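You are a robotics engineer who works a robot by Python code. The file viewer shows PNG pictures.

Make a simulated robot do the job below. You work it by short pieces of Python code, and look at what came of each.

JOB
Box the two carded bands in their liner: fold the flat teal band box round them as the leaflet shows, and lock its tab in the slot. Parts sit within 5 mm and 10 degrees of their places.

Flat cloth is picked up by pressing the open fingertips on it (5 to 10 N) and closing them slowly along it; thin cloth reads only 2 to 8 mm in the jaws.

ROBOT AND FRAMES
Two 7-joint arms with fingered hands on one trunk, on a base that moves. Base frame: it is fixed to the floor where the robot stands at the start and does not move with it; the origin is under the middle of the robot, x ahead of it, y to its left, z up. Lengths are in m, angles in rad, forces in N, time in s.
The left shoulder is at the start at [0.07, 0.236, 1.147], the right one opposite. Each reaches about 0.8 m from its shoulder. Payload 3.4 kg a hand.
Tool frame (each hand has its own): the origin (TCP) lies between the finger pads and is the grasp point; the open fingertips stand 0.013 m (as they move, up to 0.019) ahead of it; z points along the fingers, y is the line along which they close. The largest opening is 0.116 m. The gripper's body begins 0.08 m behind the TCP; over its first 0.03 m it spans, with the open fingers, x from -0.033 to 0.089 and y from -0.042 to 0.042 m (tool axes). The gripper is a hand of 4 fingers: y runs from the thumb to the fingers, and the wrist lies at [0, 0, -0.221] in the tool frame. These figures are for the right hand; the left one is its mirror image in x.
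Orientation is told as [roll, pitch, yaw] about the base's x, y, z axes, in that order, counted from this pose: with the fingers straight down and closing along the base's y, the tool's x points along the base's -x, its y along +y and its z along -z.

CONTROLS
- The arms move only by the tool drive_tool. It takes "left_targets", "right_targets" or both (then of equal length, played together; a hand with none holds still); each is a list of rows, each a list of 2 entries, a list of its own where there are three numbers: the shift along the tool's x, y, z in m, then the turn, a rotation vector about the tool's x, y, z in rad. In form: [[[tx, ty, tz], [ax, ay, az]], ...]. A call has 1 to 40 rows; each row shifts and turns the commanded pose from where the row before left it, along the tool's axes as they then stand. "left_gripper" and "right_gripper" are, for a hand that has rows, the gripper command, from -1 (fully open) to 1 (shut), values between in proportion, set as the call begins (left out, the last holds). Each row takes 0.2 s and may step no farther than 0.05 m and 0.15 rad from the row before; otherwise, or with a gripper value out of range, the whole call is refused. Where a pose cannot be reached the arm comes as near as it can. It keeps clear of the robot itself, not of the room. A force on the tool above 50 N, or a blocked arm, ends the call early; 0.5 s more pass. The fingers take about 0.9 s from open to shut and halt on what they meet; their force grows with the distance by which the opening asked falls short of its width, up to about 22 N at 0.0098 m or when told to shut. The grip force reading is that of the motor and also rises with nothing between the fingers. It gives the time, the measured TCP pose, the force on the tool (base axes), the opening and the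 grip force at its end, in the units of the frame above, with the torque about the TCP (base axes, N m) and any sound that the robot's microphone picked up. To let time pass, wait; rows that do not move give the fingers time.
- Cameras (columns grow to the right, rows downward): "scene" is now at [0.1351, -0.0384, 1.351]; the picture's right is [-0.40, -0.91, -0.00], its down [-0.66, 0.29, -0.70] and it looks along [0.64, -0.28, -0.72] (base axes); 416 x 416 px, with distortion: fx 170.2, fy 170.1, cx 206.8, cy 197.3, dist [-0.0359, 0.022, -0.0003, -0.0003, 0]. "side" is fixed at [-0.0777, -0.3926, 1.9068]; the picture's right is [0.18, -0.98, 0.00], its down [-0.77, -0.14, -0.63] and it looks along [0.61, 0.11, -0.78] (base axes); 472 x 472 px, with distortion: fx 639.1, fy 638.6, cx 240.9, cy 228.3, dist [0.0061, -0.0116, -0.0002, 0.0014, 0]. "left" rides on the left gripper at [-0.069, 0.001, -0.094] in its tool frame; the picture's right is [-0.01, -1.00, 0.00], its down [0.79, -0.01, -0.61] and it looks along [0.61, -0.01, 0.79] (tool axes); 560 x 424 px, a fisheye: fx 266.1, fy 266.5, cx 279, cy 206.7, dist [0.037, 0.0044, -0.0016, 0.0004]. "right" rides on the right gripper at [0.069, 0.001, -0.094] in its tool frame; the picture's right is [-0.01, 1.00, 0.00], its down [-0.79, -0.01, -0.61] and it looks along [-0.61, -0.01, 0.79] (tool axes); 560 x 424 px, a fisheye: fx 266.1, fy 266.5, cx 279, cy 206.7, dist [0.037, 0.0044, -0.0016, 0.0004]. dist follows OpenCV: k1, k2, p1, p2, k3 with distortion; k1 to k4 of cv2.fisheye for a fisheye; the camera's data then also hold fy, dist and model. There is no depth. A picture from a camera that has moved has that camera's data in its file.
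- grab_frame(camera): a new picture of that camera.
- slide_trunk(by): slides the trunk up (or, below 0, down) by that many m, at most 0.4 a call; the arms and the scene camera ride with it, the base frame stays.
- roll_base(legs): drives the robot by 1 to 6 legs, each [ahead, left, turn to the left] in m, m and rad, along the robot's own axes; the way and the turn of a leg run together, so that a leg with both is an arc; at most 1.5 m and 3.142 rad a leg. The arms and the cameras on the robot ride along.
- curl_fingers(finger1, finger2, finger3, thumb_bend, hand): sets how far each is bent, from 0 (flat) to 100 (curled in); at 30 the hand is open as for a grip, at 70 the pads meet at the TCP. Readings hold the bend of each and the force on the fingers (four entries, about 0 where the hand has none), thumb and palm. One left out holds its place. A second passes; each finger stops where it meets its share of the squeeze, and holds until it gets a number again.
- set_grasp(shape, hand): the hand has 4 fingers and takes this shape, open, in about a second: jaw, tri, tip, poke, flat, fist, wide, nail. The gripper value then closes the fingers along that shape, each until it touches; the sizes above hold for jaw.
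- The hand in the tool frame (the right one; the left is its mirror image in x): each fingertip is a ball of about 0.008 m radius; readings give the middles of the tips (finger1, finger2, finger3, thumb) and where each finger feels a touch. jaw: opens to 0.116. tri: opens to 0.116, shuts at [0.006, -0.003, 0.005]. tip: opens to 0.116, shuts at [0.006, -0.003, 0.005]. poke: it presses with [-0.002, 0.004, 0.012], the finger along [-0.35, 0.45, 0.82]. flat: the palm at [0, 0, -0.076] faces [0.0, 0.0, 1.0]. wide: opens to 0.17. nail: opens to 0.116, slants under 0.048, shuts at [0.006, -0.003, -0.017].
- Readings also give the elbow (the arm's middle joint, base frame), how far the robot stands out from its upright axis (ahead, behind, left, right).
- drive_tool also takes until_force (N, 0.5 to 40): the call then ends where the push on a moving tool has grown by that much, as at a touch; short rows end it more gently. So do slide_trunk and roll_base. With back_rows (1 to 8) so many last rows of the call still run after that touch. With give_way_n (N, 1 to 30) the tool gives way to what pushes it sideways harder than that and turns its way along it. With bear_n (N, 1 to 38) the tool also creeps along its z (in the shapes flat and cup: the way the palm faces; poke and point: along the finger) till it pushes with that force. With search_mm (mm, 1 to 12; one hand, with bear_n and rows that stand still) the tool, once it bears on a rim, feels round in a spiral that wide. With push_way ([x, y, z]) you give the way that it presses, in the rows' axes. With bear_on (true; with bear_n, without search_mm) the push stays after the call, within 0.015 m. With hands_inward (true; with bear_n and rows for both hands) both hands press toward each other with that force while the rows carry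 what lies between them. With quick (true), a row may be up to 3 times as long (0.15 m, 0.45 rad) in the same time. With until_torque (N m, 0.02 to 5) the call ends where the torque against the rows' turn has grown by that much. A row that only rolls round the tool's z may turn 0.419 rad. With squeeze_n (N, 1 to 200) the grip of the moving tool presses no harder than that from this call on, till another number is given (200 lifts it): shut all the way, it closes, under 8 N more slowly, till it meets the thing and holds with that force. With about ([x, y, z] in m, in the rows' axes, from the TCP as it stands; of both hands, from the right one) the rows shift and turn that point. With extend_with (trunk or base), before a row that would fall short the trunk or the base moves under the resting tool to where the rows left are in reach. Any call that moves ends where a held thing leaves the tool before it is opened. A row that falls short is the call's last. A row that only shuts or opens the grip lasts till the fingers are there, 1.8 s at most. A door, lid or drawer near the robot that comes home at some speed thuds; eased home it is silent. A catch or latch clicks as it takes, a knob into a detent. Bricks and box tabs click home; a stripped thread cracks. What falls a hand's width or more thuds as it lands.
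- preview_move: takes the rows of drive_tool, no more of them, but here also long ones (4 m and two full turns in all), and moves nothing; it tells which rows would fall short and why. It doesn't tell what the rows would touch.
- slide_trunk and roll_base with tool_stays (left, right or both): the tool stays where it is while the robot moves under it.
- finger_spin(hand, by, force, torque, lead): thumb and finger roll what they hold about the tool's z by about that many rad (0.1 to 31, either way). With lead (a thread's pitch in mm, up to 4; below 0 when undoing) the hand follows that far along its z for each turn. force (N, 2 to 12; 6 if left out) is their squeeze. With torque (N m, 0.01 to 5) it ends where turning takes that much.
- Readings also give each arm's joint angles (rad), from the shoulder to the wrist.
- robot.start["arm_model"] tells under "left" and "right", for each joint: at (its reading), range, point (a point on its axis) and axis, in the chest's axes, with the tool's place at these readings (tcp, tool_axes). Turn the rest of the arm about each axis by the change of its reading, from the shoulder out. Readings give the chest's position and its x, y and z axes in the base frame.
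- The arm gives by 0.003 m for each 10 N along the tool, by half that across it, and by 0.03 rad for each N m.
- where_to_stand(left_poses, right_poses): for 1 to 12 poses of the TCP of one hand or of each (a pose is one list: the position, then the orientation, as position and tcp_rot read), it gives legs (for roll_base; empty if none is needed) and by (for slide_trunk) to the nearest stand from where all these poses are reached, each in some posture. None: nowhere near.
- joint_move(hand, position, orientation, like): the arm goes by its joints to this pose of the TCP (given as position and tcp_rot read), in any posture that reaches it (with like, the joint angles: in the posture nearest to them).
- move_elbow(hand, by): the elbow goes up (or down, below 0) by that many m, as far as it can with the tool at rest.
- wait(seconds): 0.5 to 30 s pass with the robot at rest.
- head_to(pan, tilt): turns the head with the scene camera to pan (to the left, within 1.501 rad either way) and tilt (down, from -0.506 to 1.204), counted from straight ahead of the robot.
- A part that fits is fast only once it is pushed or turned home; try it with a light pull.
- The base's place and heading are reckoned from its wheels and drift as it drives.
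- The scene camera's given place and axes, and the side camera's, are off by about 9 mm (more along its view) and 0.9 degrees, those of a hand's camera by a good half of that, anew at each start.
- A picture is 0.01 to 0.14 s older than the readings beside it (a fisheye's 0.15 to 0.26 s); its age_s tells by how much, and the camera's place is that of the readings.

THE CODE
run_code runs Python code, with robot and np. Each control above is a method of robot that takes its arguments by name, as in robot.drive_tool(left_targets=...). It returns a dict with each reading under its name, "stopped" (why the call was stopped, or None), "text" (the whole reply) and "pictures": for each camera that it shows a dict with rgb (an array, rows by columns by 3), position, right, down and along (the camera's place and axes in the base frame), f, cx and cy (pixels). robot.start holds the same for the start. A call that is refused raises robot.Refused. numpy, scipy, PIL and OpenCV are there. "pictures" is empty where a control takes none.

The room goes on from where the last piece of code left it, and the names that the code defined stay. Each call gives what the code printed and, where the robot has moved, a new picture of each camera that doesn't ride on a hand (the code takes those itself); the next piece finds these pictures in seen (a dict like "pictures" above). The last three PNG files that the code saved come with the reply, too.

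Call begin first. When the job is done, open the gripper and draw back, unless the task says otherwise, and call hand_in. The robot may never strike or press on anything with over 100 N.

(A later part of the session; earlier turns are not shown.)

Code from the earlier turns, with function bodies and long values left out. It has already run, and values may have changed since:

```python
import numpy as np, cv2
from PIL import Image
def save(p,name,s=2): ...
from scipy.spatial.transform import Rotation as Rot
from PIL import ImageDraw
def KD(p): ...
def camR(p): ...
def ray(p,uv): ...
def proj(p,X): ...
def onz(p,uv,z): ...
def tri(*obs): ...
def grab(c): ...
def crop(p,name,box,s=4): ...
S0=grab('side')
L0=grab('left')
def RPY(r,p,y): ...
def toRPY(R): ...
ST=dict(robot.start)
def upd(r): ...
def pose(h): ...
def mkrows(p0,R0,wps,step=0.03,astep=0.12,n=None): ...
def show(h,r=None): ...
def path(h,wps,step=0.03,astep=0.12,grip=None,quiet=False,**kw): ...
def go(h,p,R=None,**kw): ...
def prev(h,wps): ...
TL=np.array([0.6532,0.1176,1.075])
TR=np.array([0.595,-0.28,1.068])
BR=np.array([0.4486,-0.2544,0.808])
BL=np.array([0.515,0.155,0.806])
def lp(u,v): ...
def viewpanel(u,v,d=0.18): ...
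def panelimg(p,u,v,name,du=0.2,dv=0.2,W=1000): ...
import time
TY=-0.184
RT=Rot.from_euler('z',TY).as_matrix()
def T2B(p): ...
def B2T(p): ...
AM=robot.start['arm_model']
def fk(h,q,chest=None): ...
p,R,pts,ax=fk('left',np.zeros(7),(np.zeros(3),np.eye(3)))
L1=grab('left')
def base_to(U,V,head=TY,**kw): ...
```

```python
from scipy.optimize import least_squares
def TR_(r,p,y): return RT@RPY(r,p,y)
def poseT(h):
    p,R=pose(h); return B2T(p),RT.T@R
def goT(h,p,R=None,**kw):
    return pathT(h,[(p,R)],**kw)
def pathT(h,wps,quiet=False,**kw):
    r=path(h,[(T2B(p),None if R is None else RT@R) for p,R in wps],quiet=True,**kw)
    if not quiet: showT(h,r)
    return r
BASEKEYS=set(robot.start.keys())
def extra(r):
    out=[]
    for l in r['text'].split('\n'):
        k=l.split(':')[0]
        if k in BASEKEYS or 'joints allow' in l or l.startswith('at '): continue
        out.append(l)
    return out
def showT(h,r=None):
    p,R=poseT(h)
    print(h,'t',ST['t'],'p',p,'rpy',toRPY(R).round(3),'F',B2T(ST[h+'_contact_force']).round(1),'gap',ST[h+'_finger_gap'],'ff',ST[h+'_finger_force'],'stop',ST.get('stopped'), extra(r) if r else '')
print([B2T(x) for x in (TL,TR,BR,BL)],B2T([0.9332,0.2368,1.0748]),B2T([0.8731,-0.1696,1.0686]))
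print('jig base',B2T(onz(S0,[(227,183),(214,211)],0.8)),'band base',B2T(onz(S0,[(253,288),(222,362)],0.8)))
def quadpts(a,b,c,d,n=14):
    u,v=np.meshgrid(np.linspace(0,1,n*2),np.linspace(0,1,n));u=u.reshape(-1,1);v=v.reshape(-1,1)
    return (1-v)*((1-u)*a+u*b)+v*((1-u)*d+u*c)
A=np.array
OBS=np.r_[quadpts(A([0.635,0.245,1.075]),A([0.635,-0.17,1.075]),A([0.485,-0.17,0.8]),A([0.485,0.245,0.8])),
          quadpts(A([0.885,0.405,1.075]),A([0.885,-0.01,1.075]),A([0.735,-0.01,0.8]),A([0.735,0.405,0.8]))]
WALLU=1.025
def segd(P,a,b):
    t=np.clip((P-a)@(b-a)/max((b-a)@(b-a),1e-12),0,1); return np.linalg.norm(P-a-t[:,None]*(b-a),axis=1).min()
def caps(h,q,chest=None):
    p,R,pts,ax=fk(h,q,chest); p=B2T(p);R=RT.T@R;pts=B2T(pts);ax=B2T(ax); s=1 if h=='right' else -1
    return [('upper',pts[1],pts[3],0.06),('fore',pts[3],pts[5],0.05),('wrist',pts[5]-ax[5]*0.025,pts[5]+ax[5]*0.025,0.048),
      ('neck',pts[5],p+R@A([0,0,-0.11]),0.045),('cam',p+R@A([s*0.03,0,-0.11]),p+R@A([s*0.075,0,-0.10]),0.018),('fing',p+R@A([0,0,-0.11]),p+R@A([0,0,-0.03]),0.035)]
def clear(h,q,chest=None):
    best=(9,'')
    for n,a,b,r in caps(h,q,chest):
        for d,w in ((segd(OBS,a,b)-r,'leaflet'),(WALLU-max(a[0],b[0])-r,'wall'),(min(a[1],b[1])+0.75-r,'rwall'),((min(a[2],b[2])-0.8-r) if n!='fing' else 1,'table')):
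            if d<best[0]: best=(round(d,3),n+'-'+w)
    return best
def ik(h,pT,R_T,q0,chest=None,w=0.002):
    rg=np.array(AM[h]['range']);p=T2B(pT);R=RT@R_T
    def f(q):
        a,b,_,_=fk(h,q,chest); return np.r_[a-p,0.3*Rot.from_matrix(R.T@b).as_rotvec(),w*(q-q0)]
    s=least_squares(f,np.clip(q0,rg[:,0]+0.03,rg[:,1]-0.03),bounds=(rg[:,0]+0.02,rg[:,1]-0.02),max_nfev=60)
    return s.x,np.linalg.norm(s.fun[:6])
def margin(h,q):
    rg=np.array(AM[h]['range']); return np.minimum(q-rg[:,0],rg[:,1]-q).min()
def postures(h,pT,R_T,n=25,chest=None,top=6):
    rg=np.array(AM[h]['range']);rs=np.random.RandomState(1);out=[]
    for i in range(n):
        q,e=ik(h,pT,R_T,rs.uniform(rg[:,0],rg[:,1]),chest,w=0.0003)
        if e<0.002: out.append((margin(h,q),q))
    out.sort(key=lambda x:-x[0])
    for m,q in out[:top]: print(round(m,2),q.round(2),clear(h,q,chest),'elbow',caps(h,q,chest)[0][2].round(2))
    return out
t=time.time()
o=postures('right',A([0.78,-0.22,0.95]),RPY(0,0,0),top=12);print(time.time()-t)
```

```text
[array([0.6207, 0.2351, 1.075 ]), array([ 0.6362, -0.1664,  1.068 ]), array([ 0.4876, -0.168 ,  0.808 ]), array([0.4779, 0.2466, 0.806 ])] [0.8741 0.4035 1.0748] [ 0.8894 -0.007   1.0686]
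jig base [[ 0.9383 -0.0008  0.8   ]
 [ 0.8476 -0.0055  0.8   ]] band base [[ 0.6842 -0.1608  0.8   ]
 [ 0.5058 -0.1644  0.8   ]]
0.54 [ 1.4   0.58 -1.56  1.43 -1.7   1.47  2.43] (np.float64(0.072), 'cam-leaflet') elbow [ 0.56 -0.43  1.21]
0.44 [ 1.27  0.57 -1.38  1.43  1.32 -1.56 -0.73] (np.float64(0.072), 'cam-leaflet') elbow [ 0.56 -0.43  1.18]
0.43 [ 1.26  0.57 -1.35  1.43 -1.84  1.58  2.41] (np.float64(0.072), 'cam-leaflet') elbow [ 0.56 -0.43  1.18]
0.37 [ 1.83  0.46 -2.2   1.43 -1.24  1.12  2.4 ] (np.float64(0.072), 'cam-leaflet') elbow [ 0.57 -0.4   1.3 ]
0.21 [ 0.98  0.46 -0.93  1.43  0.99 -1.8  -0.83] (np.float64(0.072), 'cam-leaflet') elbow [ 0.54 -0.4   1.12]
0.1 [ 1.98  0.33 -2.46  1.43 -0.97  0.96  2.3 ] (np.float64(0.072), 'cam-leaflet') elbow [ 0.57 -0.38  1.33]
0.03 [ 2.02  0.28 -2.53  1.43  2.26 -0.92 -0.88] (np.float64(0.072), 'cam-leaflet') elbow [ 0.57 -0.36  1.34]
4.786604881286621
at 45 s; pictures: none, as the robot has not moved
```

```python
def Q(h): return np.array(ST[h+'_joint angles'],float)
def jcheck(h,q1,n=12,verbose=False):
    q0=Q(h);w=(9,'')
    for s in np.linspace(0,1,n):
        q=q0+(q1-q0)*s;c=clear(h,q)
        if verbose: print(round(s,2),B2T(fk(h,q)[0]).round(2),c)
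        if c[0]<w[0]: w=c
    return w
def jmove(h,pT,R_T,like):
    r=upd(robot.joint_move(hand=h,position=T2B(pT).tolist(),orientation=toRPY(RT@R_T).tolist(),like=[float(x) for x in like])); showT(h,r); print(Q(h)); return r
qa,e=ik('right',A([0.70,-0.33,1.12]),RPY(0,0,0),A([1.6,0.6,-1.7,1.5,-1.5,1.5,2.4]));print(qa,e); print(jcheck('right',qa,verbose=True))
```

```text
[ 1.817   1.0592 -1.5733  1.8586 -1.3922  1.7391  2.3923] 1.4568160667343113e-05
0.0 [ 0.48 -0.37  1.35] (np.float64(0.171), 'upper-rwall')
0.09 [ 0.5  -0.4   1.34] (np.float64(0.152), 'upper-rwall')
0.18 [ 0.52 -0.42  1.32] (np.float64(0.136), 'upper-rwall')
0.27 [ 0.54 -0.43  1.3 ] (np.float64(0.123), 'upper-rwall')
0.36 [ 0.56 -0.43  1.27] (np.float64(0.115), 'upper-rwall')
0.45 [ 0.59 -0.43  1.25] (np.float64(0.111), 'upper-rwall')
0.55 [ 0.61 -0.41  1.22] (np.float64(0.11), 'upper-rwall')
0.64 [ 0.63 -0.4   1.2 ] (np.float64(0.114), 'upper-rwall')
0.73 [ 0.65 -0.38  1.18] (np.float64(0.121), 'upper-rwall')
0.82 [ 0.67 -0.36  1.16] (np.float64(0.132), 'upper-rwall')
0.91 [ 0.69 -0.34  1.14] (np.float64(0.145), 'upper-rwall')
1.0 [ 0.7  -0.33  1.12] (np.float64(0.153), 'fing-leaflet')
(np.float64(0.11), 'upper-rwall')
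at 45 s; pictures: none, as the robot has not moved
```

```python
jmove('right',A([0.70,-0.33,1.12]),RPY(0,0,0),qa)
def look(h,name=None,s=2,rot=True):
    upd(robot.wait(seconds=0.5)); p=grab(h)
    if name:
        im=p['rgb'].astype(np.uint8)
        if rot: im=im[::-1,::-1]
        im=Image.fromarray(im); im.resize((int(im.width*s),int(im.height*s)),Image.LANCZOS).save(name)
    return p
def ortho(p,U0,U1,V0,V1,z,name=None,res=0.0004,grid=0.02,gain=1.0):
    # picture: up = +U, left = +V
    us=np.arange(U1,U0,-res);vs=np.arange(V1,V0,-res);VV,UU=np.meshgrid(vs,us)
    X=T2B(np.c_[UU.ravel(),VV.ravel(),np.full(UU.size,z)]);uv=proj(p,X).reshape(len(us),len(vs),2).astype(np.float32)
    im=cv2.remap(p['rgb'].astype(np.uint8),uv[...,0],uv[...,1],cv2.INTER_CUBIC)
    im=np.clip(im.astype(float)*gain,0,255).astype(np.uint8)
    if name:
        I=Image.fromarray(im);d=ImageDraw.Draw(I)
        for u in np.arange(np.ceil(U0/grid)*grid,U1,grid):
            y=(U1-u)/res;d.line([(0,y),(12,y)],fill='yellow');d.text((14,y-5),f'{u:.2f}',fill='yellow')
            for v in np.arange(np.ceil(V0/grid)*grid,V1,grid):
                x=(V1-v)/res;d.line([(x-2,y),(x+2,y)],fill='yellow');d.line([(x,y-2),(x,y+2)],fill='yellow')
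        for v in np.arange(np.ceil(V0/grid)*grid,V1,grid):
            x=(V1-v)/res;d.line([(x,0),(x,12)],fill='yellow');d.text((x-12,14),f'{v:.2f}',fill='yellow')
        I.save(name)
    return im
goT('right',[0.78,-0.25,0.96],RPY(0,0.1,0))
V1=look('right','a.png')
ortho(V1,0.6,1.05,-0.5,0.1,0.8,'b.png',res=0.0005)
```

```text
right t 47.8 p [ 0.7007 -0.3301  1.1187] rpy [0.001 0.001 0.001] F [ 0.6 -0.5  0. ] gap 0.1159 ff 0.0 stop None []
[ 1.77   1.065 -1.51   1.876 -1.408  1.763  2.407]
right t 50.1 p [ 0.7801 -0.2507  0.9641] rpy [-0.002  0.1    0.   ] F [-0.5 -0.3 -0.4] gap 0.1159 ff 0.1 stop None []
at 51 s; pictures: scene, side, a.png, b.png
```

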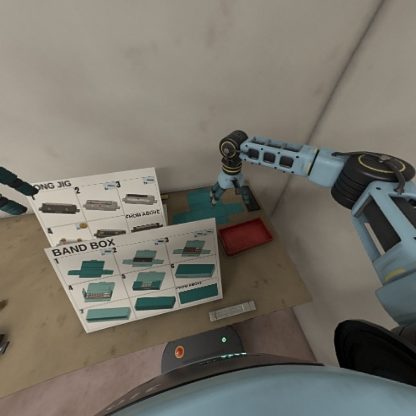

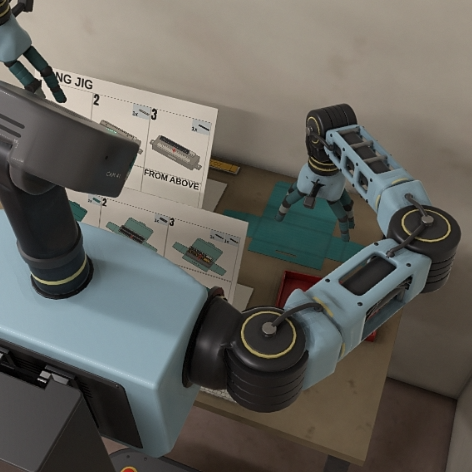

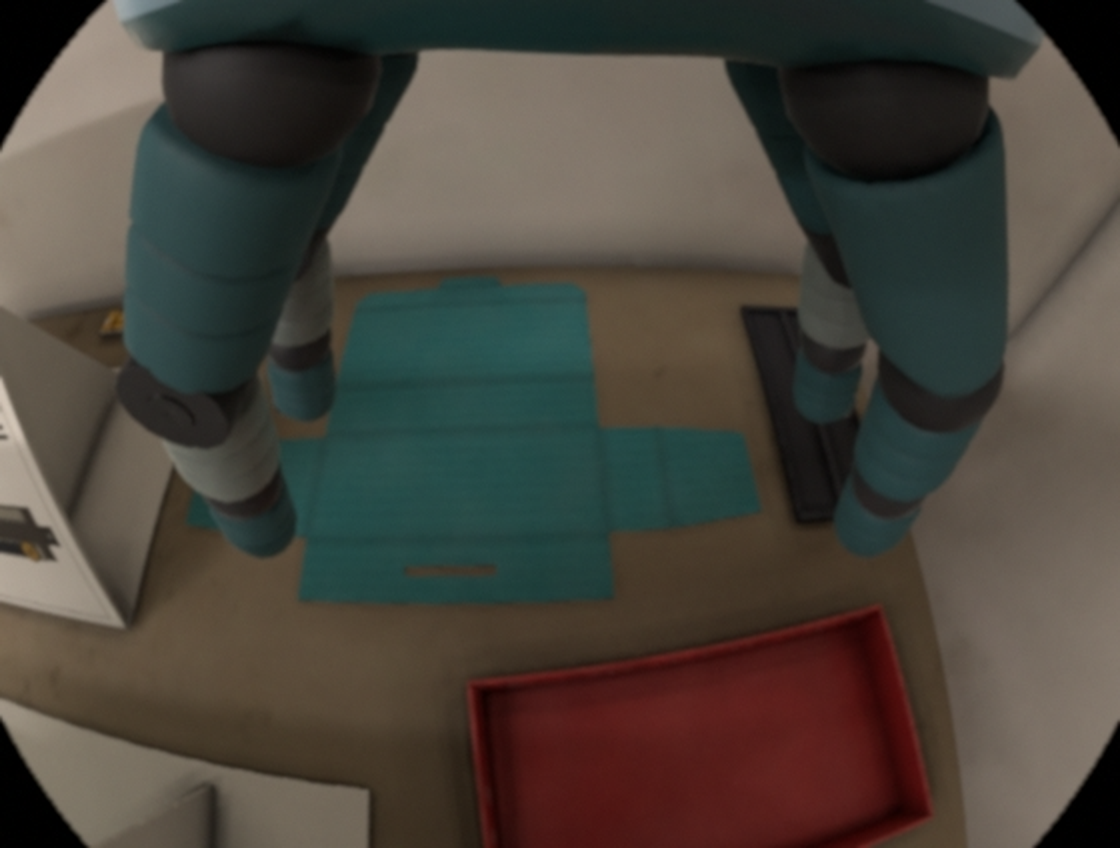

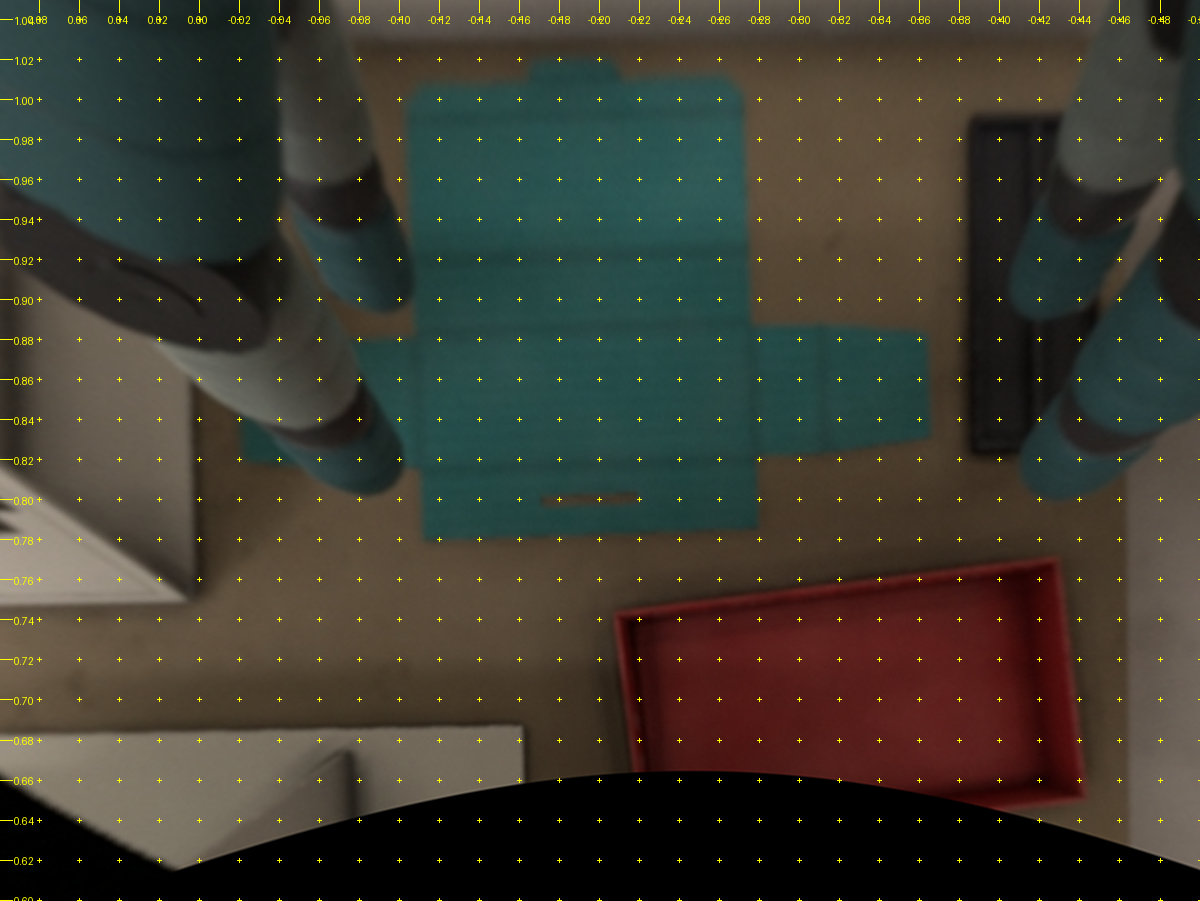

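```python
L1s=dict(L1); Rz=Rot.from_euler('z',-0.009).as_matrix()
L1s['position']=Rz@(L1['position']-A([0.0204,0.2844,0]))
for k in('right','down','along'): L1s[k]=Rz@L1[k]
print('chest bottom left',tri((L0,(189,308)),(L1s,(372,271))))
print('chest bottom right',tri((L0,(358,310)),(L1s,(492,260))))
print('display',tri((L0,(305,351)),(L1s,(491,291))))
print('display corner',tri((L0,(337,335)),(L1s,(499,281))))
print('column foot left',tri((L0,(250,168)),(L1s,(319,154))))
print('estop',tri((L0,(243,123)),(L1s,(318,108))))
print('base left edge',onz(L1s,[(290,130),(291,110),(320,80)],0.2), onz(L1s,[(290,130),(291,110),(320,80)],0.1))
```

```text
chest bottom left (array([0.1106, 0.1303, 1.0042]), [0.0003, 0.0003])
chest bottom right (array([ 0.0914, -0.1468,  0.9911]), [0.002, 0.002])
display (array([ 0.1356, -0.0484,  1.0821]), [0.0019, 0.0019])
display corner (array([ 0.1194, -0.0981,  1.0543]), [0.0035, 0.0035])
column foot left (array([-0.0558,  0.1049,  0.2568]), [0.002, 0.002])
estop (array([0.141 , 0.1228, 0.2563]), [0.001, 0.001])
base left edge [[0.0252 0.2253 0.2   ]
 [0.1127 0.2231 0.2   ]
 [0.2396 0.1129 0.2   ]] [[-0.013   0.2203  0.1   ]
 [ 0.0828  0.2179  0.1   ]
 [ 0.2216  0.0973  0.1   ]]
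at 51 s; pictures: none, as the robot has not moved
```

```python
goT('right',[0.74,-0.28,0.98],RPY(0,0,0))
base_to(0.36,-0.11)
goT('right',[0.90,-0.32,0.93],RPY(0,0,0),grip=1)
V2=look('right','a.png')
ortho(V2,0.75,1.05,-0.5,-0.1,0.8,'b.png',res=0.0004)
print(ST['right_fingertips'],Q('right'),clear('right',Q('right')))
```

```text
right t 52.3 p [ 0.739  -0.2794  0.9769] rpy [ 0.002 -0.004  0.   ] F [ 0.1 -0.1  0.6] gap 0.1159 ff 0.0 stop None []
base [ 0.3521 -0.1153] -0.175 None [0.537, 0.263, 0.544, 0.491]
right t 56.3 p [ 0.9006 -0.3189  0.9298] rpy [0.002 0.001 0.001] F [0.  0.9 0.6] gap 0.0715 ff 0.2 stop None []
[[0.0191, 0.0393, 0.0054], [-0.0198, 0.0382, 0.0046], [-0.0192, -0.0387, 0.0056], [0.0186, -0.0334, 0.005]] [ 1.422  0.677 -1.656  1.382 -1.653  1.37   2.295] (np.float64(0.063), 'wrist-wall')
at 57 s; pictures: scene, side, a.png, b.png
```

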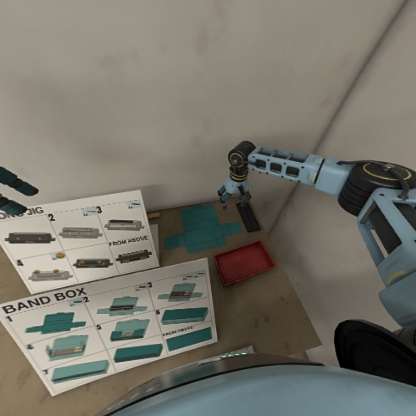

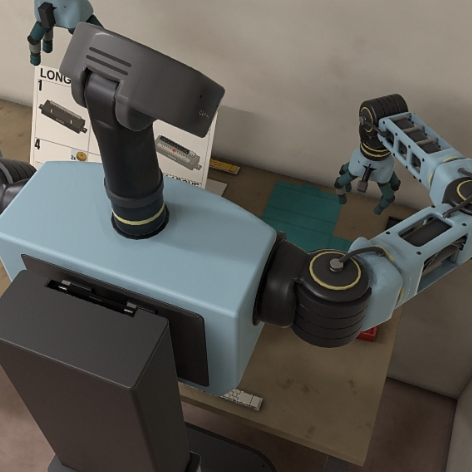

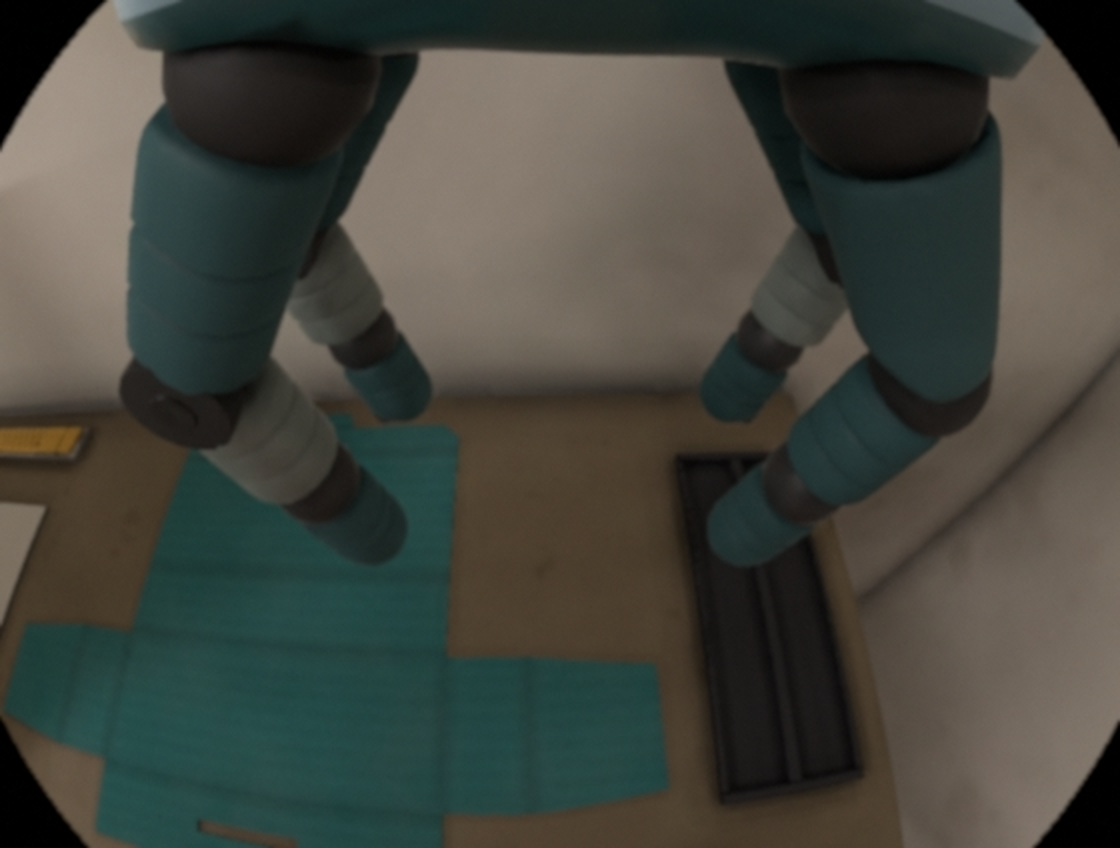

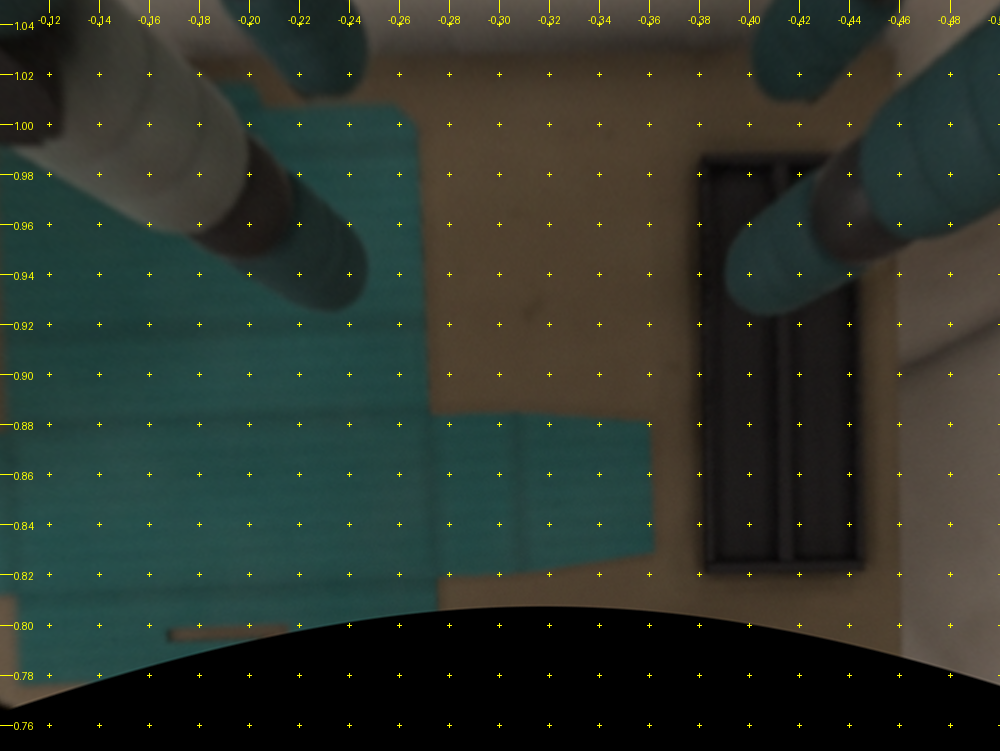

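```python
def grip(h,g,n=1,**kw):
    r=upd(robot.drive_tool(**{h+'_targets':[[[0,0,0],[0,0,0]]]*n,h+'_gripper':g},**kw)); showT(h,r); return r
r=upd(robot.wait(seconds=0.5)); showT('right',r)
grip('right',0.9)
print(ST['right_fingertips'])
goT('right',[0.925,-0.322,0.84],RPY(0,0,0))
r=goT('right',[0.925,-0.322,0.795],RPY(0,0,0),step=0.002,until_force=3)
print(r['text'])
```

```text
right t 58.9 p [ 0.9007 -0.3187  0.93  ] rpy [0.002 0.001 0.001] F [ 0.1 -0.3 -1. ] gap 0.0 ff 12.3 stop None ['left_mean force: [0.34, -0.03, -0.04]', 'right_mean force: [0.04, -0.05, -0.12]']
right t 59.8 p [ 0.9007 -0.3187  0.93  ] rpy [0.002 0.001 0.001] F [ 0.5 -0.3 -0.9] gap 0.0065 ff 0.1 stop None ['left_mean force: [-0.08, 0.17, 0.0]', 'right_mean force: [0.17, 0.13, 0.12]']
[[0.0196, 0.0105, 0.0046], [-0.0188, 0.0098, 0.0042], [-0.019, -0.0102, 0.0044], [0.0186, -0.0098, 0.0039]]
right t 61.2 p [ 0.926  -0.3247  0.8382] rpy [0.004 0.003 0.001] F [ 0.4  0.2 -0.6] gap 0.007 ff 0.1 stop None []
right t 64.8 p [ 0.9256 -0.3217  0.8138] rpy [0.002 0.001 0.001] F [0.9 0.7 0.8] gap 0.0052 ff 0.0 stop stopped in row 15 (right hand): the force on the tool changed by as much as was asked; the commanded pose now lies on the row's line, as far along as the tool got ['right_touch: [-, -, [-0.0188, -0.0123, 0.0137], [0.0188, -0.0124, 0.0143]]', "stopped in row 15 (right hand): the force on the tool changed by as much as was asked; the commanded pose now lies on the row's line, as far along as the tool got"]
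t: 64.8
left_position: [0.7311, 0.0387, 1.2598]
left_tcp_rot: [-0.006, 0.0, -0.176]
left_contact_force: [-0.3, 0.0, 0.3]
left_torque: [0.0, 0.01, -0.03]
left_finger_gap: 0.116
left_finger_force: 0.0
left_shape: jaw
left_bend: [30.0, 30.0, 30.0, 30.0]
left_finger forces: [0.0, 0.0, 0.1, 0.1, 0.0, 0.0]
left_fingertips: [[-0.0191, 0.0659, 0.0046], [0.0188, 0.0664, 0.0049], [0.0187, -0.0665, 0.0048], [-0.0187, -0.0662, 0.0057]]
left_joint angles: [2.314, 1.173, -1.641, 1.955, -1.037, 2.011, -0.675]
left_elbow: [0.5732, 0.2677, 1.3395]
right_position: [0.8511, -0.4856, 0.8138]
right_tcp_rot: [0.002, 0.001, -0.183]
right_contact_force: [1.0, 0.5, 0.8]
right_torque: [0.0, -0.01, 0.0]
right_finger_gap: 0.0052
right_finger_force: 0.0
right_shape: jaw
right_bend: [68.0, 68.0, 68.0, 68.0]
right_finger forces: [0.0, 0.0, 0.6, 0.0, 0.6, 0.0]
right_fingertips: [[0.0197, 0.0103, 0.0044], [-0.0192, 0.0109, 0.0034], [-0.0192, -0.0101, 0.0046], [0.019, -0.0112, 0.0052]]
right_touch: [-, -, [-0.0188, -0.0123, 0.0137], [0.0188, -0.0124, 0.0143]]
right_joint angles: [1.216, 0.449, -1.679, 0.935, -1.681, 1.169, 2.103]
right_elbow: [0.5765, -0.5567, 1.1573]
right joints allow a turn about the tool's z of: [0.873, -5.061]
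trunk travel left (down, up): [-0.757, 0.183]
robot x, y, heading: [0.3251, -0.1778, -0.175]
stands out: [0.618, 0.263, 0.544, 0.394]
chest position: [0.3304, -0.1772, 1.2494]
chest axes: [[0.9847, -0.1741, -0.0026], [0.1741, 0.9847, -0.0006], [0.0027, 0.0001, 1.0]]
head pan, tilt: [-0.201, 0.852]
stopped in row 15 (right hand): the force on the tool changed by as much as was asked; the commanded pose now lies on the row's line, as far along as the tool got
at 65 s; pictures: scene, side
```

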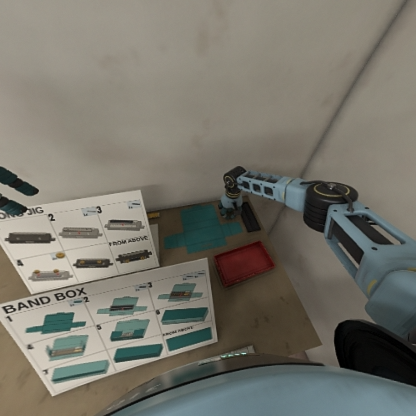

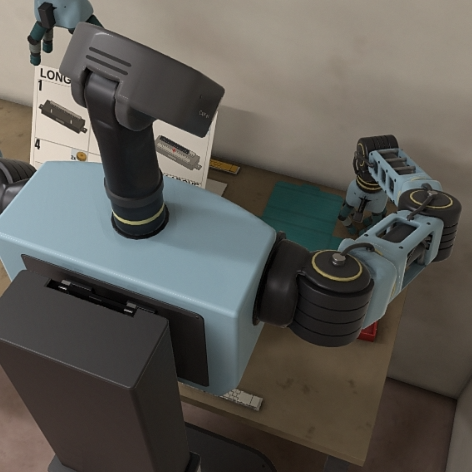

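```python
goT('right',[0.915,-0.322,0.88],RPY(0,0,0))
r=upd(robot.set_grasp(shape='nail',hand='right')); print(ST['right_fingertips'],ST['right_finger_gap'],ST['right_bend'])
ims=[]
for g in [0.0,0.25,0.5,0.75,0.95]:
    grip('right',g); upd(robot.wait(seconds=0.5))
    print(g,ST['right_fingertips'],ST['right_finger_gap'],ST['right_bend'])
    ims.append(grab('right')['rgb'][::-1,::-1])
Image.fromarray(np.vstack([np.hstack(ims[:2]),np.hstack([ims[2],ims[4]])]).astype(np.uint8)).save('a.png')
```

```text
right t 66.0 p [ 0.9148 -0.32    0.8785] rpy [-0.009 -0.005  0.003] F [-0.4  0.3 -0.5] gap 0.0052 ff 0.1 stop None []
[[0.0195, 0.0644, 0.0056], [-0.0186, 0.0642, 0.0062], [-0.0191, -0.0639, 0.005], [0.019, -0.0647, 0.0046]] 0.1159 [31.0, 31.0, 31.0, 30.0]
right t 68.7 p [ 0.9148 -0.32    0.8784] rpy [-0.008 -0.004  0.003] F [-0.4 -0.7 -0.7] gap 0.0581 ff 0.1 stop None ['left_mean force: [-0.01, 0.2, -0.03]', 'right_mean force: [0.02, -0.23, 0.12]']
0.0 [[0.0186, 0.0366, -0.0063], [-0.0193, 0.036, -0.0067], [-0.0189, -0.0353, -0.0064], [0.0189, -0.0362, -0.0068]] 0.0581 [51.0, 51.0, 51.0, 48.0]
right t 70.7 p [ 0.9148 -0.32    0.8784] rpy [-0.008 -0.004  0.003] F [ 0.  -0.6 -0.3] gap 0.0437 ff 0.0 stop None ['left_mean force: [-0.15, -0.11, 0.11]', 'right_mean force: [0.03, -0.02, -0.04]']
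0.25 [[0.0193, 0.0265, -0.0156], [-0.0192, 0.027, -0.0144], [-0.0195, -0.0261, -0.0155], [0.0197, -0.0276, -0.015]] 0.0436 [59.0, 60.0, 59.0, 48.0]
right t 72.3 p [ 0.9148 -0.32    0.8784] rpy [-0.008 -0.004  0.003] F [-0.6  0.1  0. ] gap 0.0288 ff 0.0 stop None ['left_mean force: [-0.01, 0.41, -0.2]', 'right_mean force: [0.1, 0.17, 0.15]']
0.5 [[0.0188, 0.0223, -0.0172], [-0.0192, 0.023, -0.0173], [-0.0182, -0.0218, -0.0169], [0.0191, -0.0232, -0.0173]] 0.0287 [64.0, 64.0, 64.0, 48.0]
right t 74.0 p [ 0.9148 -0.32    0.8784] rpy [-0.008 -0.004  0.003] F [-0.6  0.7 -0.5] gap 0.0145 ff 0.1 stop None ['left_mean force: [-0.11, 0.06, -0.32]', 'right_mean force: [-0.07, -0.14, -0.11]']
0.75 [[0.0193, 0.0155, -0.0185], [-0.0195, 0.0149, -0.0181], [-0.0191, -0.0155, -0.0186], [0.0186, -0.0154, -0.017]] 0.014 [71.0, 71.0, 71.0, 48.0]
right t 75.5 p [ 0.9148 -0.32    0.8784] rpy [-0.008 -0.004  0.003] F [ 0.7 -0.4 -0.2] gap 0.0025 ff 0.0 stop None ['left_mean force: [0.03, 0.11, 0.11]', 'right_mean force: [-0.14, -0.19, 0.15]']
0.95 [[0.019, 0.0085, -0.0189], [-0.0187, 0.0097, -0.0169], [-0.0187, -0.0092, -0.0171], [0.0194, -0.0089, -0.0171]] 0.0028 [74.0, 74.0, 74.0, 51.0]
at 76 s; pictures: scene, side, a.png
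```

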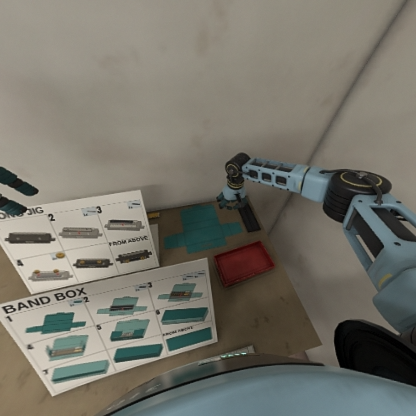

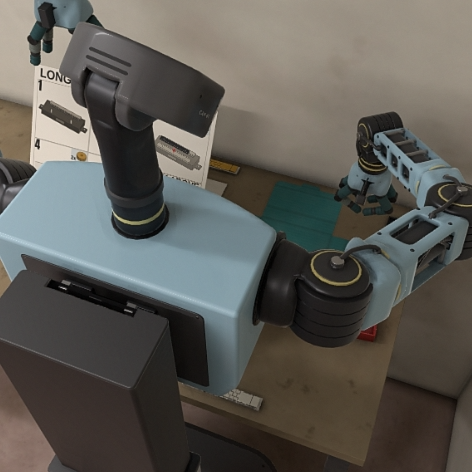

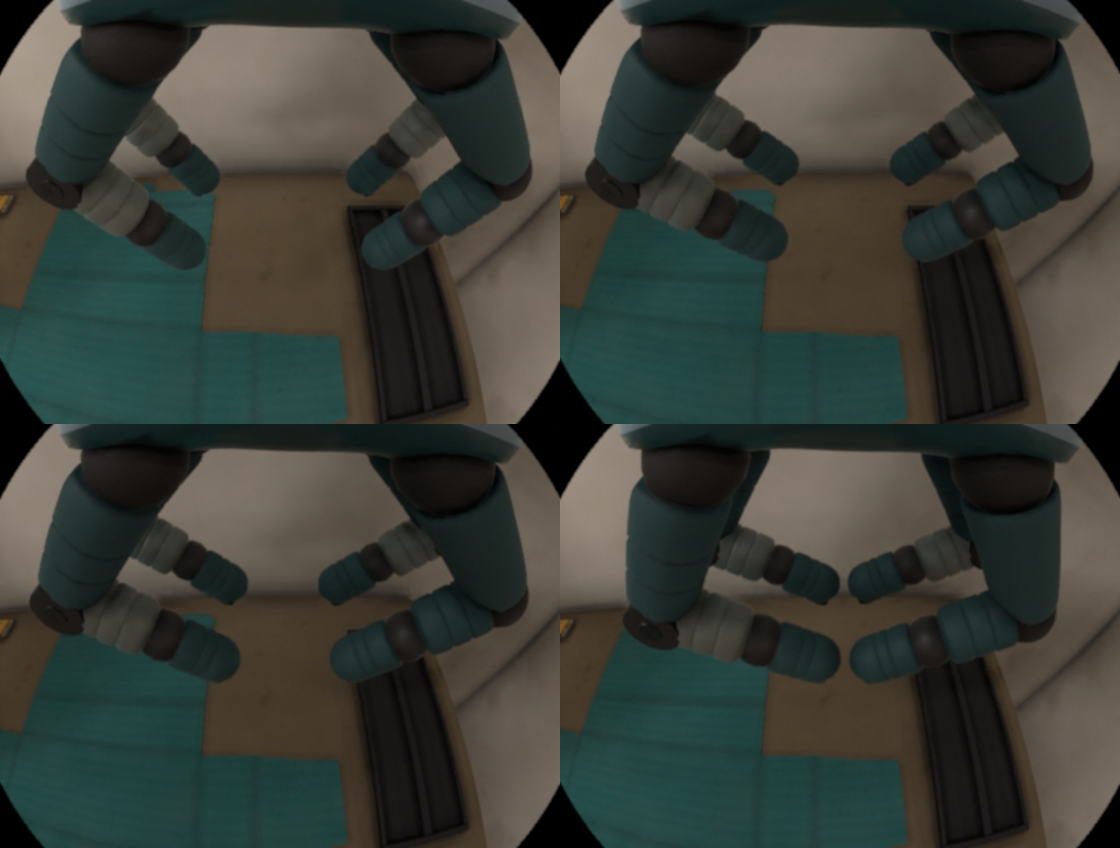

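```python
crop({'rgb':ims[2]},'c.png',(170,130,390,280),5)
goT('right',[0.88,-0.27,0.92],RPY(0,0,0))
upd(robot.set_grasp(shape='jaw',hand='right'))
VIEWS=[]
def view(h,name=None):
    p=look(h,name); p['tcp']=pose(h); p['hand']=h; return p
for P,R in [([0.85,-0.2,0.93],RPY(0,0,0)),([0.83,-0.19,0.87],RPY(0,0,0)),([0.86,-0.23,0.93],RPY(0,0,1.57)),([0.85,-0.30,0.90],RPY(0,0,1.57)),([0.86,-0.2,0.92],RPY(0,0,3.1)),([0.86,-0.2,0.92],RPY(0,0,4.4))]:
    goT('right',P,R); VIEWS.append(view('right')); print(Q('right'),clear('right',Q('right')))
ims=[v['rgb'] for v in VIEWS]
Image.fromarray(np.vstack([np.hstack(ims[:2]),np.hstack(ims[2:4]),np.hstack(ims[4:6])]).astype(np.uint8)).save('a.png')
```

```text
right t 77.2 p [ 0.88   -0.2733  0.9208] rpy [-0.002  0.    -0.007] F [ 0.4 -0.  -0.2] gap 0.0028 ff 0.1 stop None []
right t 79.7 p [ 0.8532 -0.1966  0.9314] rpy [0.007 0.001 0.003] F [0.8 0.6 0.3] gap 0.1158 ff 0.0 stop None []
[ 1.4    0.48  -1.637  1.518 -1.714  1.412  2.632] (np.float64(0.106), 'wrist-wall')
right t 82.2 p [ 0.8279 -0.1925  0.8703] rpy [-0.005  0.003  0.001] F [ 0.1 -0.1  0.2] gap 0.1158 ff 0.1 stop None []
[ 1.314  0.457 -1.724  1.527 -1.799  1.302  2.698] (np.float64(0.121), 'wrist-leaflet')
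right t 86.0 p [ 0.8593 -0.2301  0.9302] rpy [-0.001 -0.005  1.57 ] F [ 0.6 -0.7  0.6] gap 0.1158 ff 0.0 stop None []
[ 1.447  0.553 -1.703  1.532 -1.672  1.365  1.011] (np.float64(0.1), 'wrist-wall')
right t 87.6 p [ 0.8504 -0.3001  0.9014] rpy [-0.     0.003  1.568] F [-0.1 -0.5  0.4] gap 0.1158 ff 0.1 stop None []
[ 1.415  0.742 -1.756  1.614 -1.707  1.288  0.915] (np.float64(0.11), 'wrist-wall')
right t 91.3 p [ 0.8585 -0.1994  0.9176] rpy [-0.001  0.007  3.103] F [-0.1  0.2 -0.1] gap 0.1158 ff 0.1 stop None []
[ 1.492  0.452 -1.787  1.482 -1.628  1.307 -0.475] (np.float64(0.075), 'cam-wall')
right t 94.6 p [ 0.8613 -0.199   0.923 ] rpy [-0.004  0.004 -1.88 ] F [-0.3  0.2  0.9] gap 0.1158 ff 0.0 stop None []
[ 1.496  0.45  -1.78   1.471 -1.614  1.319 -1.791] (np.float64(0.097), 'wrist-wall')
at 95 s; pictures: scene, side, c.png, a.png
```

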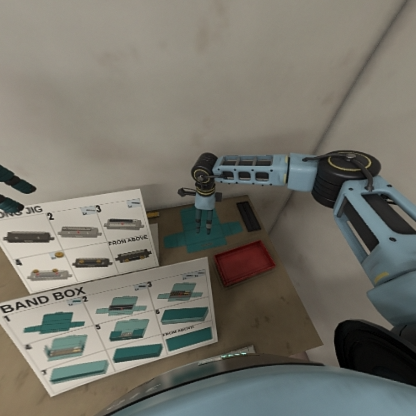

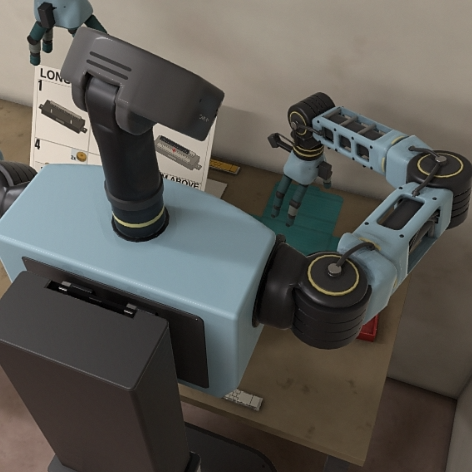

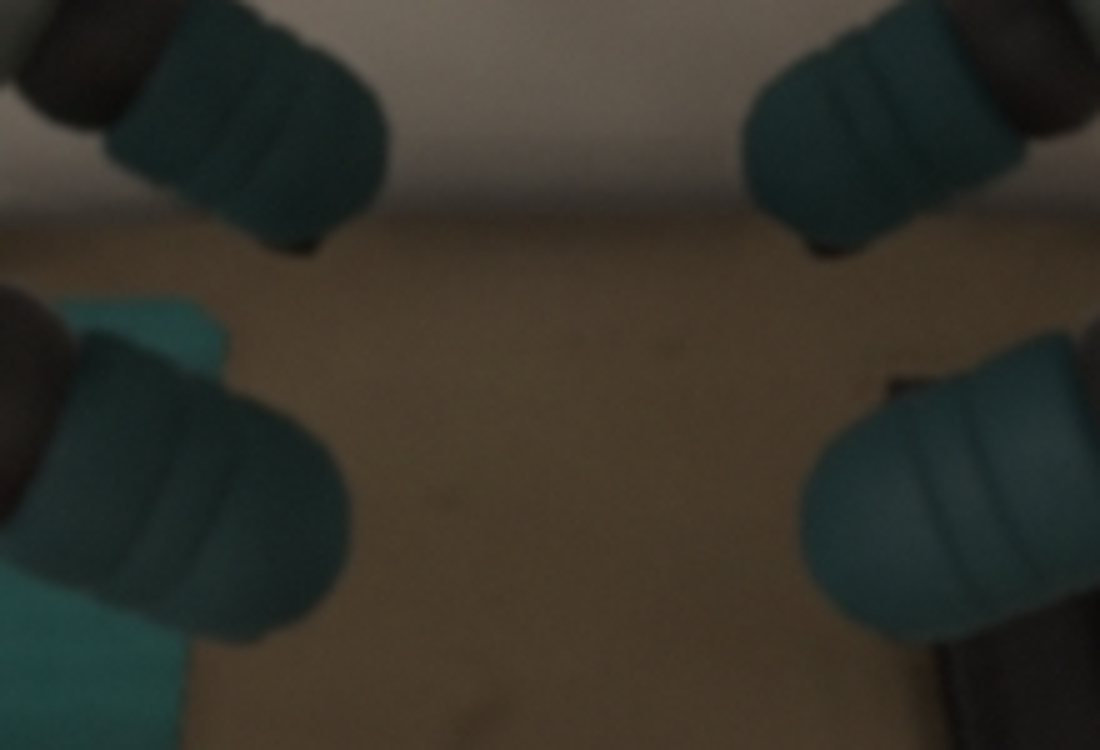

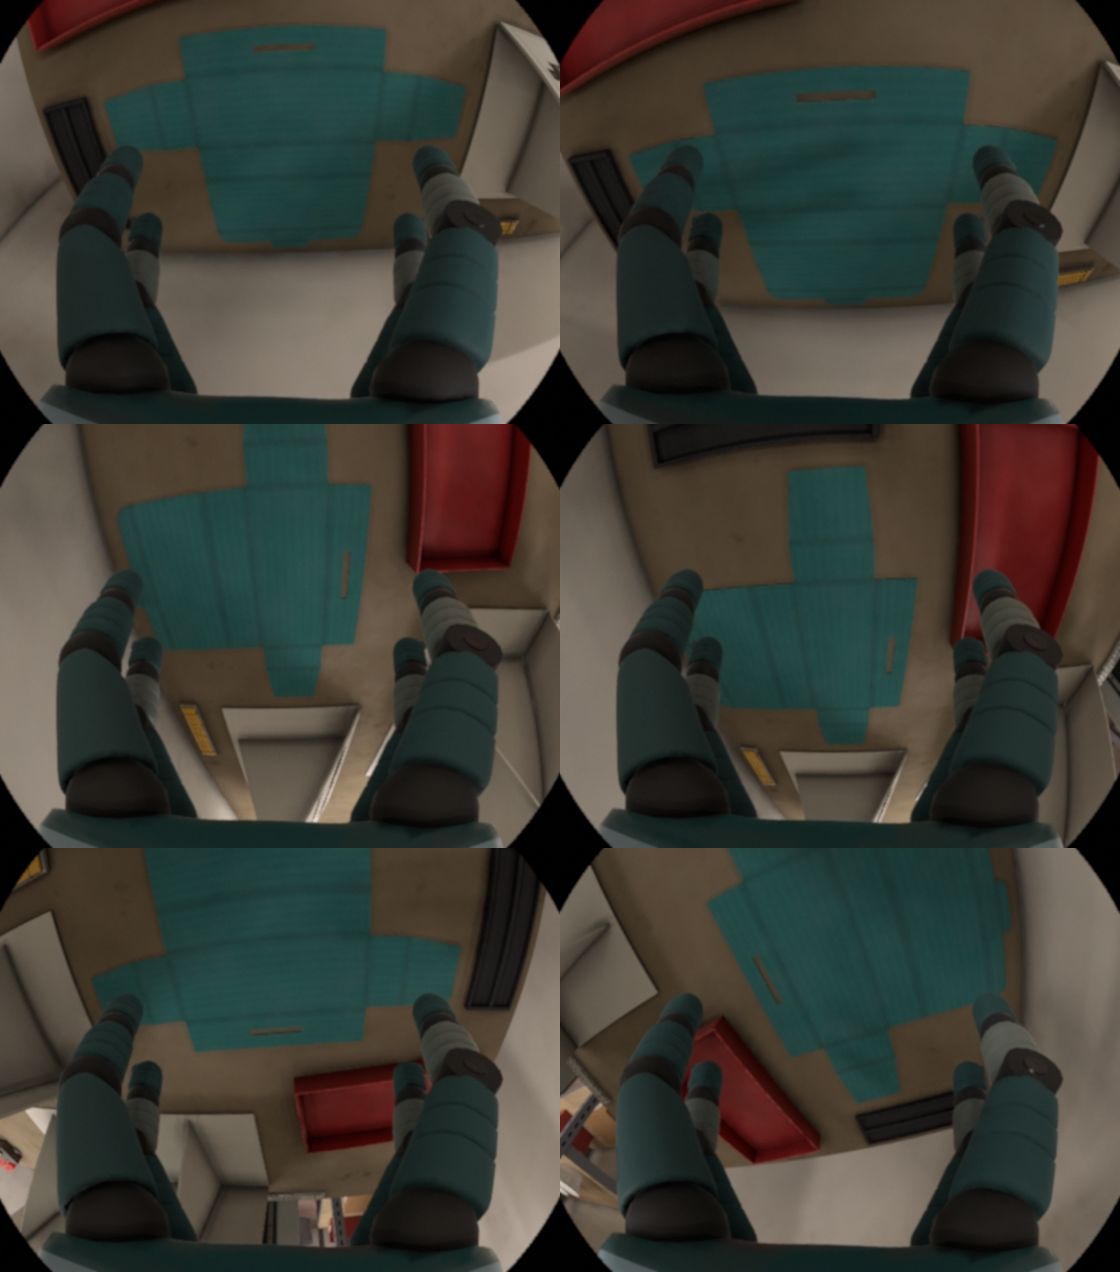

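```python
from scipy.ndimage import map_coordinates, gaussian_filter
CORR={'right':np.zeros(6),'left':np.zeros(6)}
def corr(p,c=None):
    c=CORR[p['hand']] if c is None else c
    R=camR(p); q=dict(p); Rn=R@Rot.from_rotvec(c[3:]).as_matrix()
    q['position']=np.array(p['position'])+R@c[:3]; q['right'],q['down'],q['along']=Rn.T; return q
def projT(p,X): return proj(p,T2B(X))
def onzT(p,uv,z): return B2T(onz(p,uv,z))
def triT(*obs):
    x,e=tri(*obs); return B2T(x),e
# finger mask (open jaw)
FM=np.zeros((424,560),np.uint8)
cv2.fillPoly(FM,[A([[112,140],[146,142],[146,205],[166,212],[166,310],[200,395],[350,395],[388,300],[388,210],[408,200],[408,142],[445,140],[505,215],[560,424],[0,424],[50,225]])],1)
FM2=np.zeros_like(FM);cv2.fillPoly(FM2,[A([[168,100],[386,100],[386,300],[350,385],[200,385],[168,310]])],1);FM[FM2>0]=0
yy,xx=np.mgrid[:424,:560];FM[np.hypot(xx-279,yy-207)>295]=1
FMK={'right':FM,'left':FM[:,::-1]|FM}
def blank_edges(d):
    L,af,w,h,Lt,wt,al,at,s0,s1,sl=d;E=[]
    def add(p,q,n):  # n: outward (teal -> table)
        E.append((A(p),A(q),A(n,float)))
    add([af,-L+.005],[af,L-.005],[-1,0])
    for s in(1,-1):
        add([af+.004,s*L],[-w-.006,s*L],[0,s]);add([w+.008,s*L],[al-.012,s*L],[0,s])
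        for t in(1,-1):
            add([t*w,s*(L+.006)],[t*w,s*(L+h-.003)],[t,0])
        add([-wt+.004,s*Lt],[wt-.004,s*Lt],[0,s])
        add([al,s*.03],[al,s*.07],[1,0])
    add([at,-.014],[at,.014],[1,0])
    return E
def b2T(bp,ab,z=0.8008):
    ab=np.array(ab,float).reshape(-1,2);c,s=np.cos(bp[2]),np.sin(bp[2])
    return np.c_[bp[0]+c*ab[:,0]-s*ab[:,1],bp[1]+s*ab[:,0]+c*ab[:,1],np.full(len(ab),z)]
def samples(bp,d,z=0.8008):
    P=[];N=[]
    for k,(p,q,n) in enumerate(blank_edges(d)):
        m=[14,4,10,4,4,6,4,4,10,4,4,6,4,4][k]
        for t in np.linspace(0,1,m): P.append(p+(q-p)*t);N.append(n)
    P=A(P);N=A(N);return b2T(bp,P,z),b2T(bp,P+N*0.001,z)
def find_edges(p,X,X2,rng=0.005,mask=None):
    im=p['rgb'].astype(float);sig=gaussian_filter(im[...,1]-im[...,0],0.7)
    mask=FMK[p['hand']] if mask is None else mask
    ts=np.linspace(-rng,rng,41);out=[]
    for i,(x,x2) in enumerate(zip(X,X2)):
        n=(x2-x)/0.001;uv=projT(p,x+ts[:,None]*n)
        if uv[:,0].min()<3 or uv[:,0].max()>556 or uv[:,1].min()<3 or uv[:,1].max()>420: continue
        if mask[uv[:,1].astype(int),uv[:,0].astype(int)].any(): continue
        v=map_coordinates(sig,[uv[:,1],uv[:,0]],order=1);hi,lo=v[:4].mean(),v[-4:].mean()
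        if hi<15 or lo>2: continue
        mid=(hi+lo)/2;k=np.where((v[:-1]>=mid)&(v[1:]<mid))[0]
        if len(k)!=1: continue
        k=k[0];t=(v[k]-mid)/(v[k]-v[k+1]);out.append((i,uv[k]+(uv[k+1]-uv[k])*t))
    return out
def resid(p,X,X2,obs):
    if not obs: return np.zeros(0)
    idx=[i for i,_ in obs];Y=onzT(p,A([u for _,u in obs]),X[0,2]);n=(X2[idx]-X[idx])/0.001
    return ((Y-X[idx])*n).sum(1)
BD=A([0.083,-0.068,0.033,0.035,0.171,0.027,0.157,0.169,0,0,0]);BP=A([0.8485,-0.191,0.035]);c=np.zeros(6)
free=[0,1,2,4,6,7]
for it,rng in enumerate([0.012,0.008,0.005,0.004]):
    X,X2=samples(BP,BD);OB=[find_edges(corr(v,c),X,X2,rng) for v in VIEWS]
    def f(x):
        d=BD.copy();d[free]=x[9:];X,X2=samples(x[6:9],d)
        return np.concatenate([resid(corr(v,x[:6]),X,X2,o) for v,o in zip(VIEWS,OB)]+[x[:3]*0.1,x[3:6]*0.05])
    s=least_squares(f,np.r_[c,BP,BD[free]],loss='soft_l1',f_scale=0.0005,x_scale=0.001);c=s.x[:6];BP=s.x[6:9];BD[free]=s.x[9:]
    print([len(o) for o in OB],np.std(s.fun),c,BP,BD)
CORR['right']=c
X,X2=samples(BP,BD)
print([round(float(np.std(resid(corr(v),X,X2,o))),5) for v,o in zip(VIEWS,OB)])
ortho(corr(VIEWS[0]),0.76,1.04,-0.4,0.02,0.8008,'a.png',res=0.00035,gain=1.6)
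```

```text
[80, 60, 67, 65, 58, 55] 0.00048467796664590577 [ 0.0002 -0.0007  0.0095  0.0052  0.006  -0.0155] [ 0.8489 -0.1914  0.0545] [ 0.0802 -0.0657  0.0309  0.035   0.1641  0.027   0.1498  0.1593  0.      0.      0.    ]
[81, 64, 68, 67, 58, 55] 0.0004914666415575388 [ 0.0003 -0.0003  0.0098  0.007   0.0053 -0.0153] [ 0.8489 -0.1914  0.054 ] [ 0.0802 -0.0656  0.0309  0.035   0.1641  0.027   0.1495  0.1592  0.      0.      0.    ]
[81, 65, 69, 67, 58, 55] 0.00044923442962430457 [ 0.0003 -0.0003  0.0097  0.007   0.0056 -0.0152] [ 0.8489 -0.1914  0.0542] [ 0.0802 -0.0656  0.0309  0.035   0.1641  0.027   0.1496  0.1593  0.      0.      0.    ]
[81, 67, 69, 67, 58, 56] 0.00039830131993787415 [ 0.0002 -0.0002  0.0097  0.0071  0.0059 -0.0154] [ 0.8489 -0.1914  0.0545] [ 0.0802 -0.0656  0.0309  0.035   0.1642  0.027   0.1497  0.1594  0.      0.      0.    ]
[0.00017, 0.00023, 0.00046, 0.00016, 0.00059, 0.00023]
at 95 s; pictures: a.png
```

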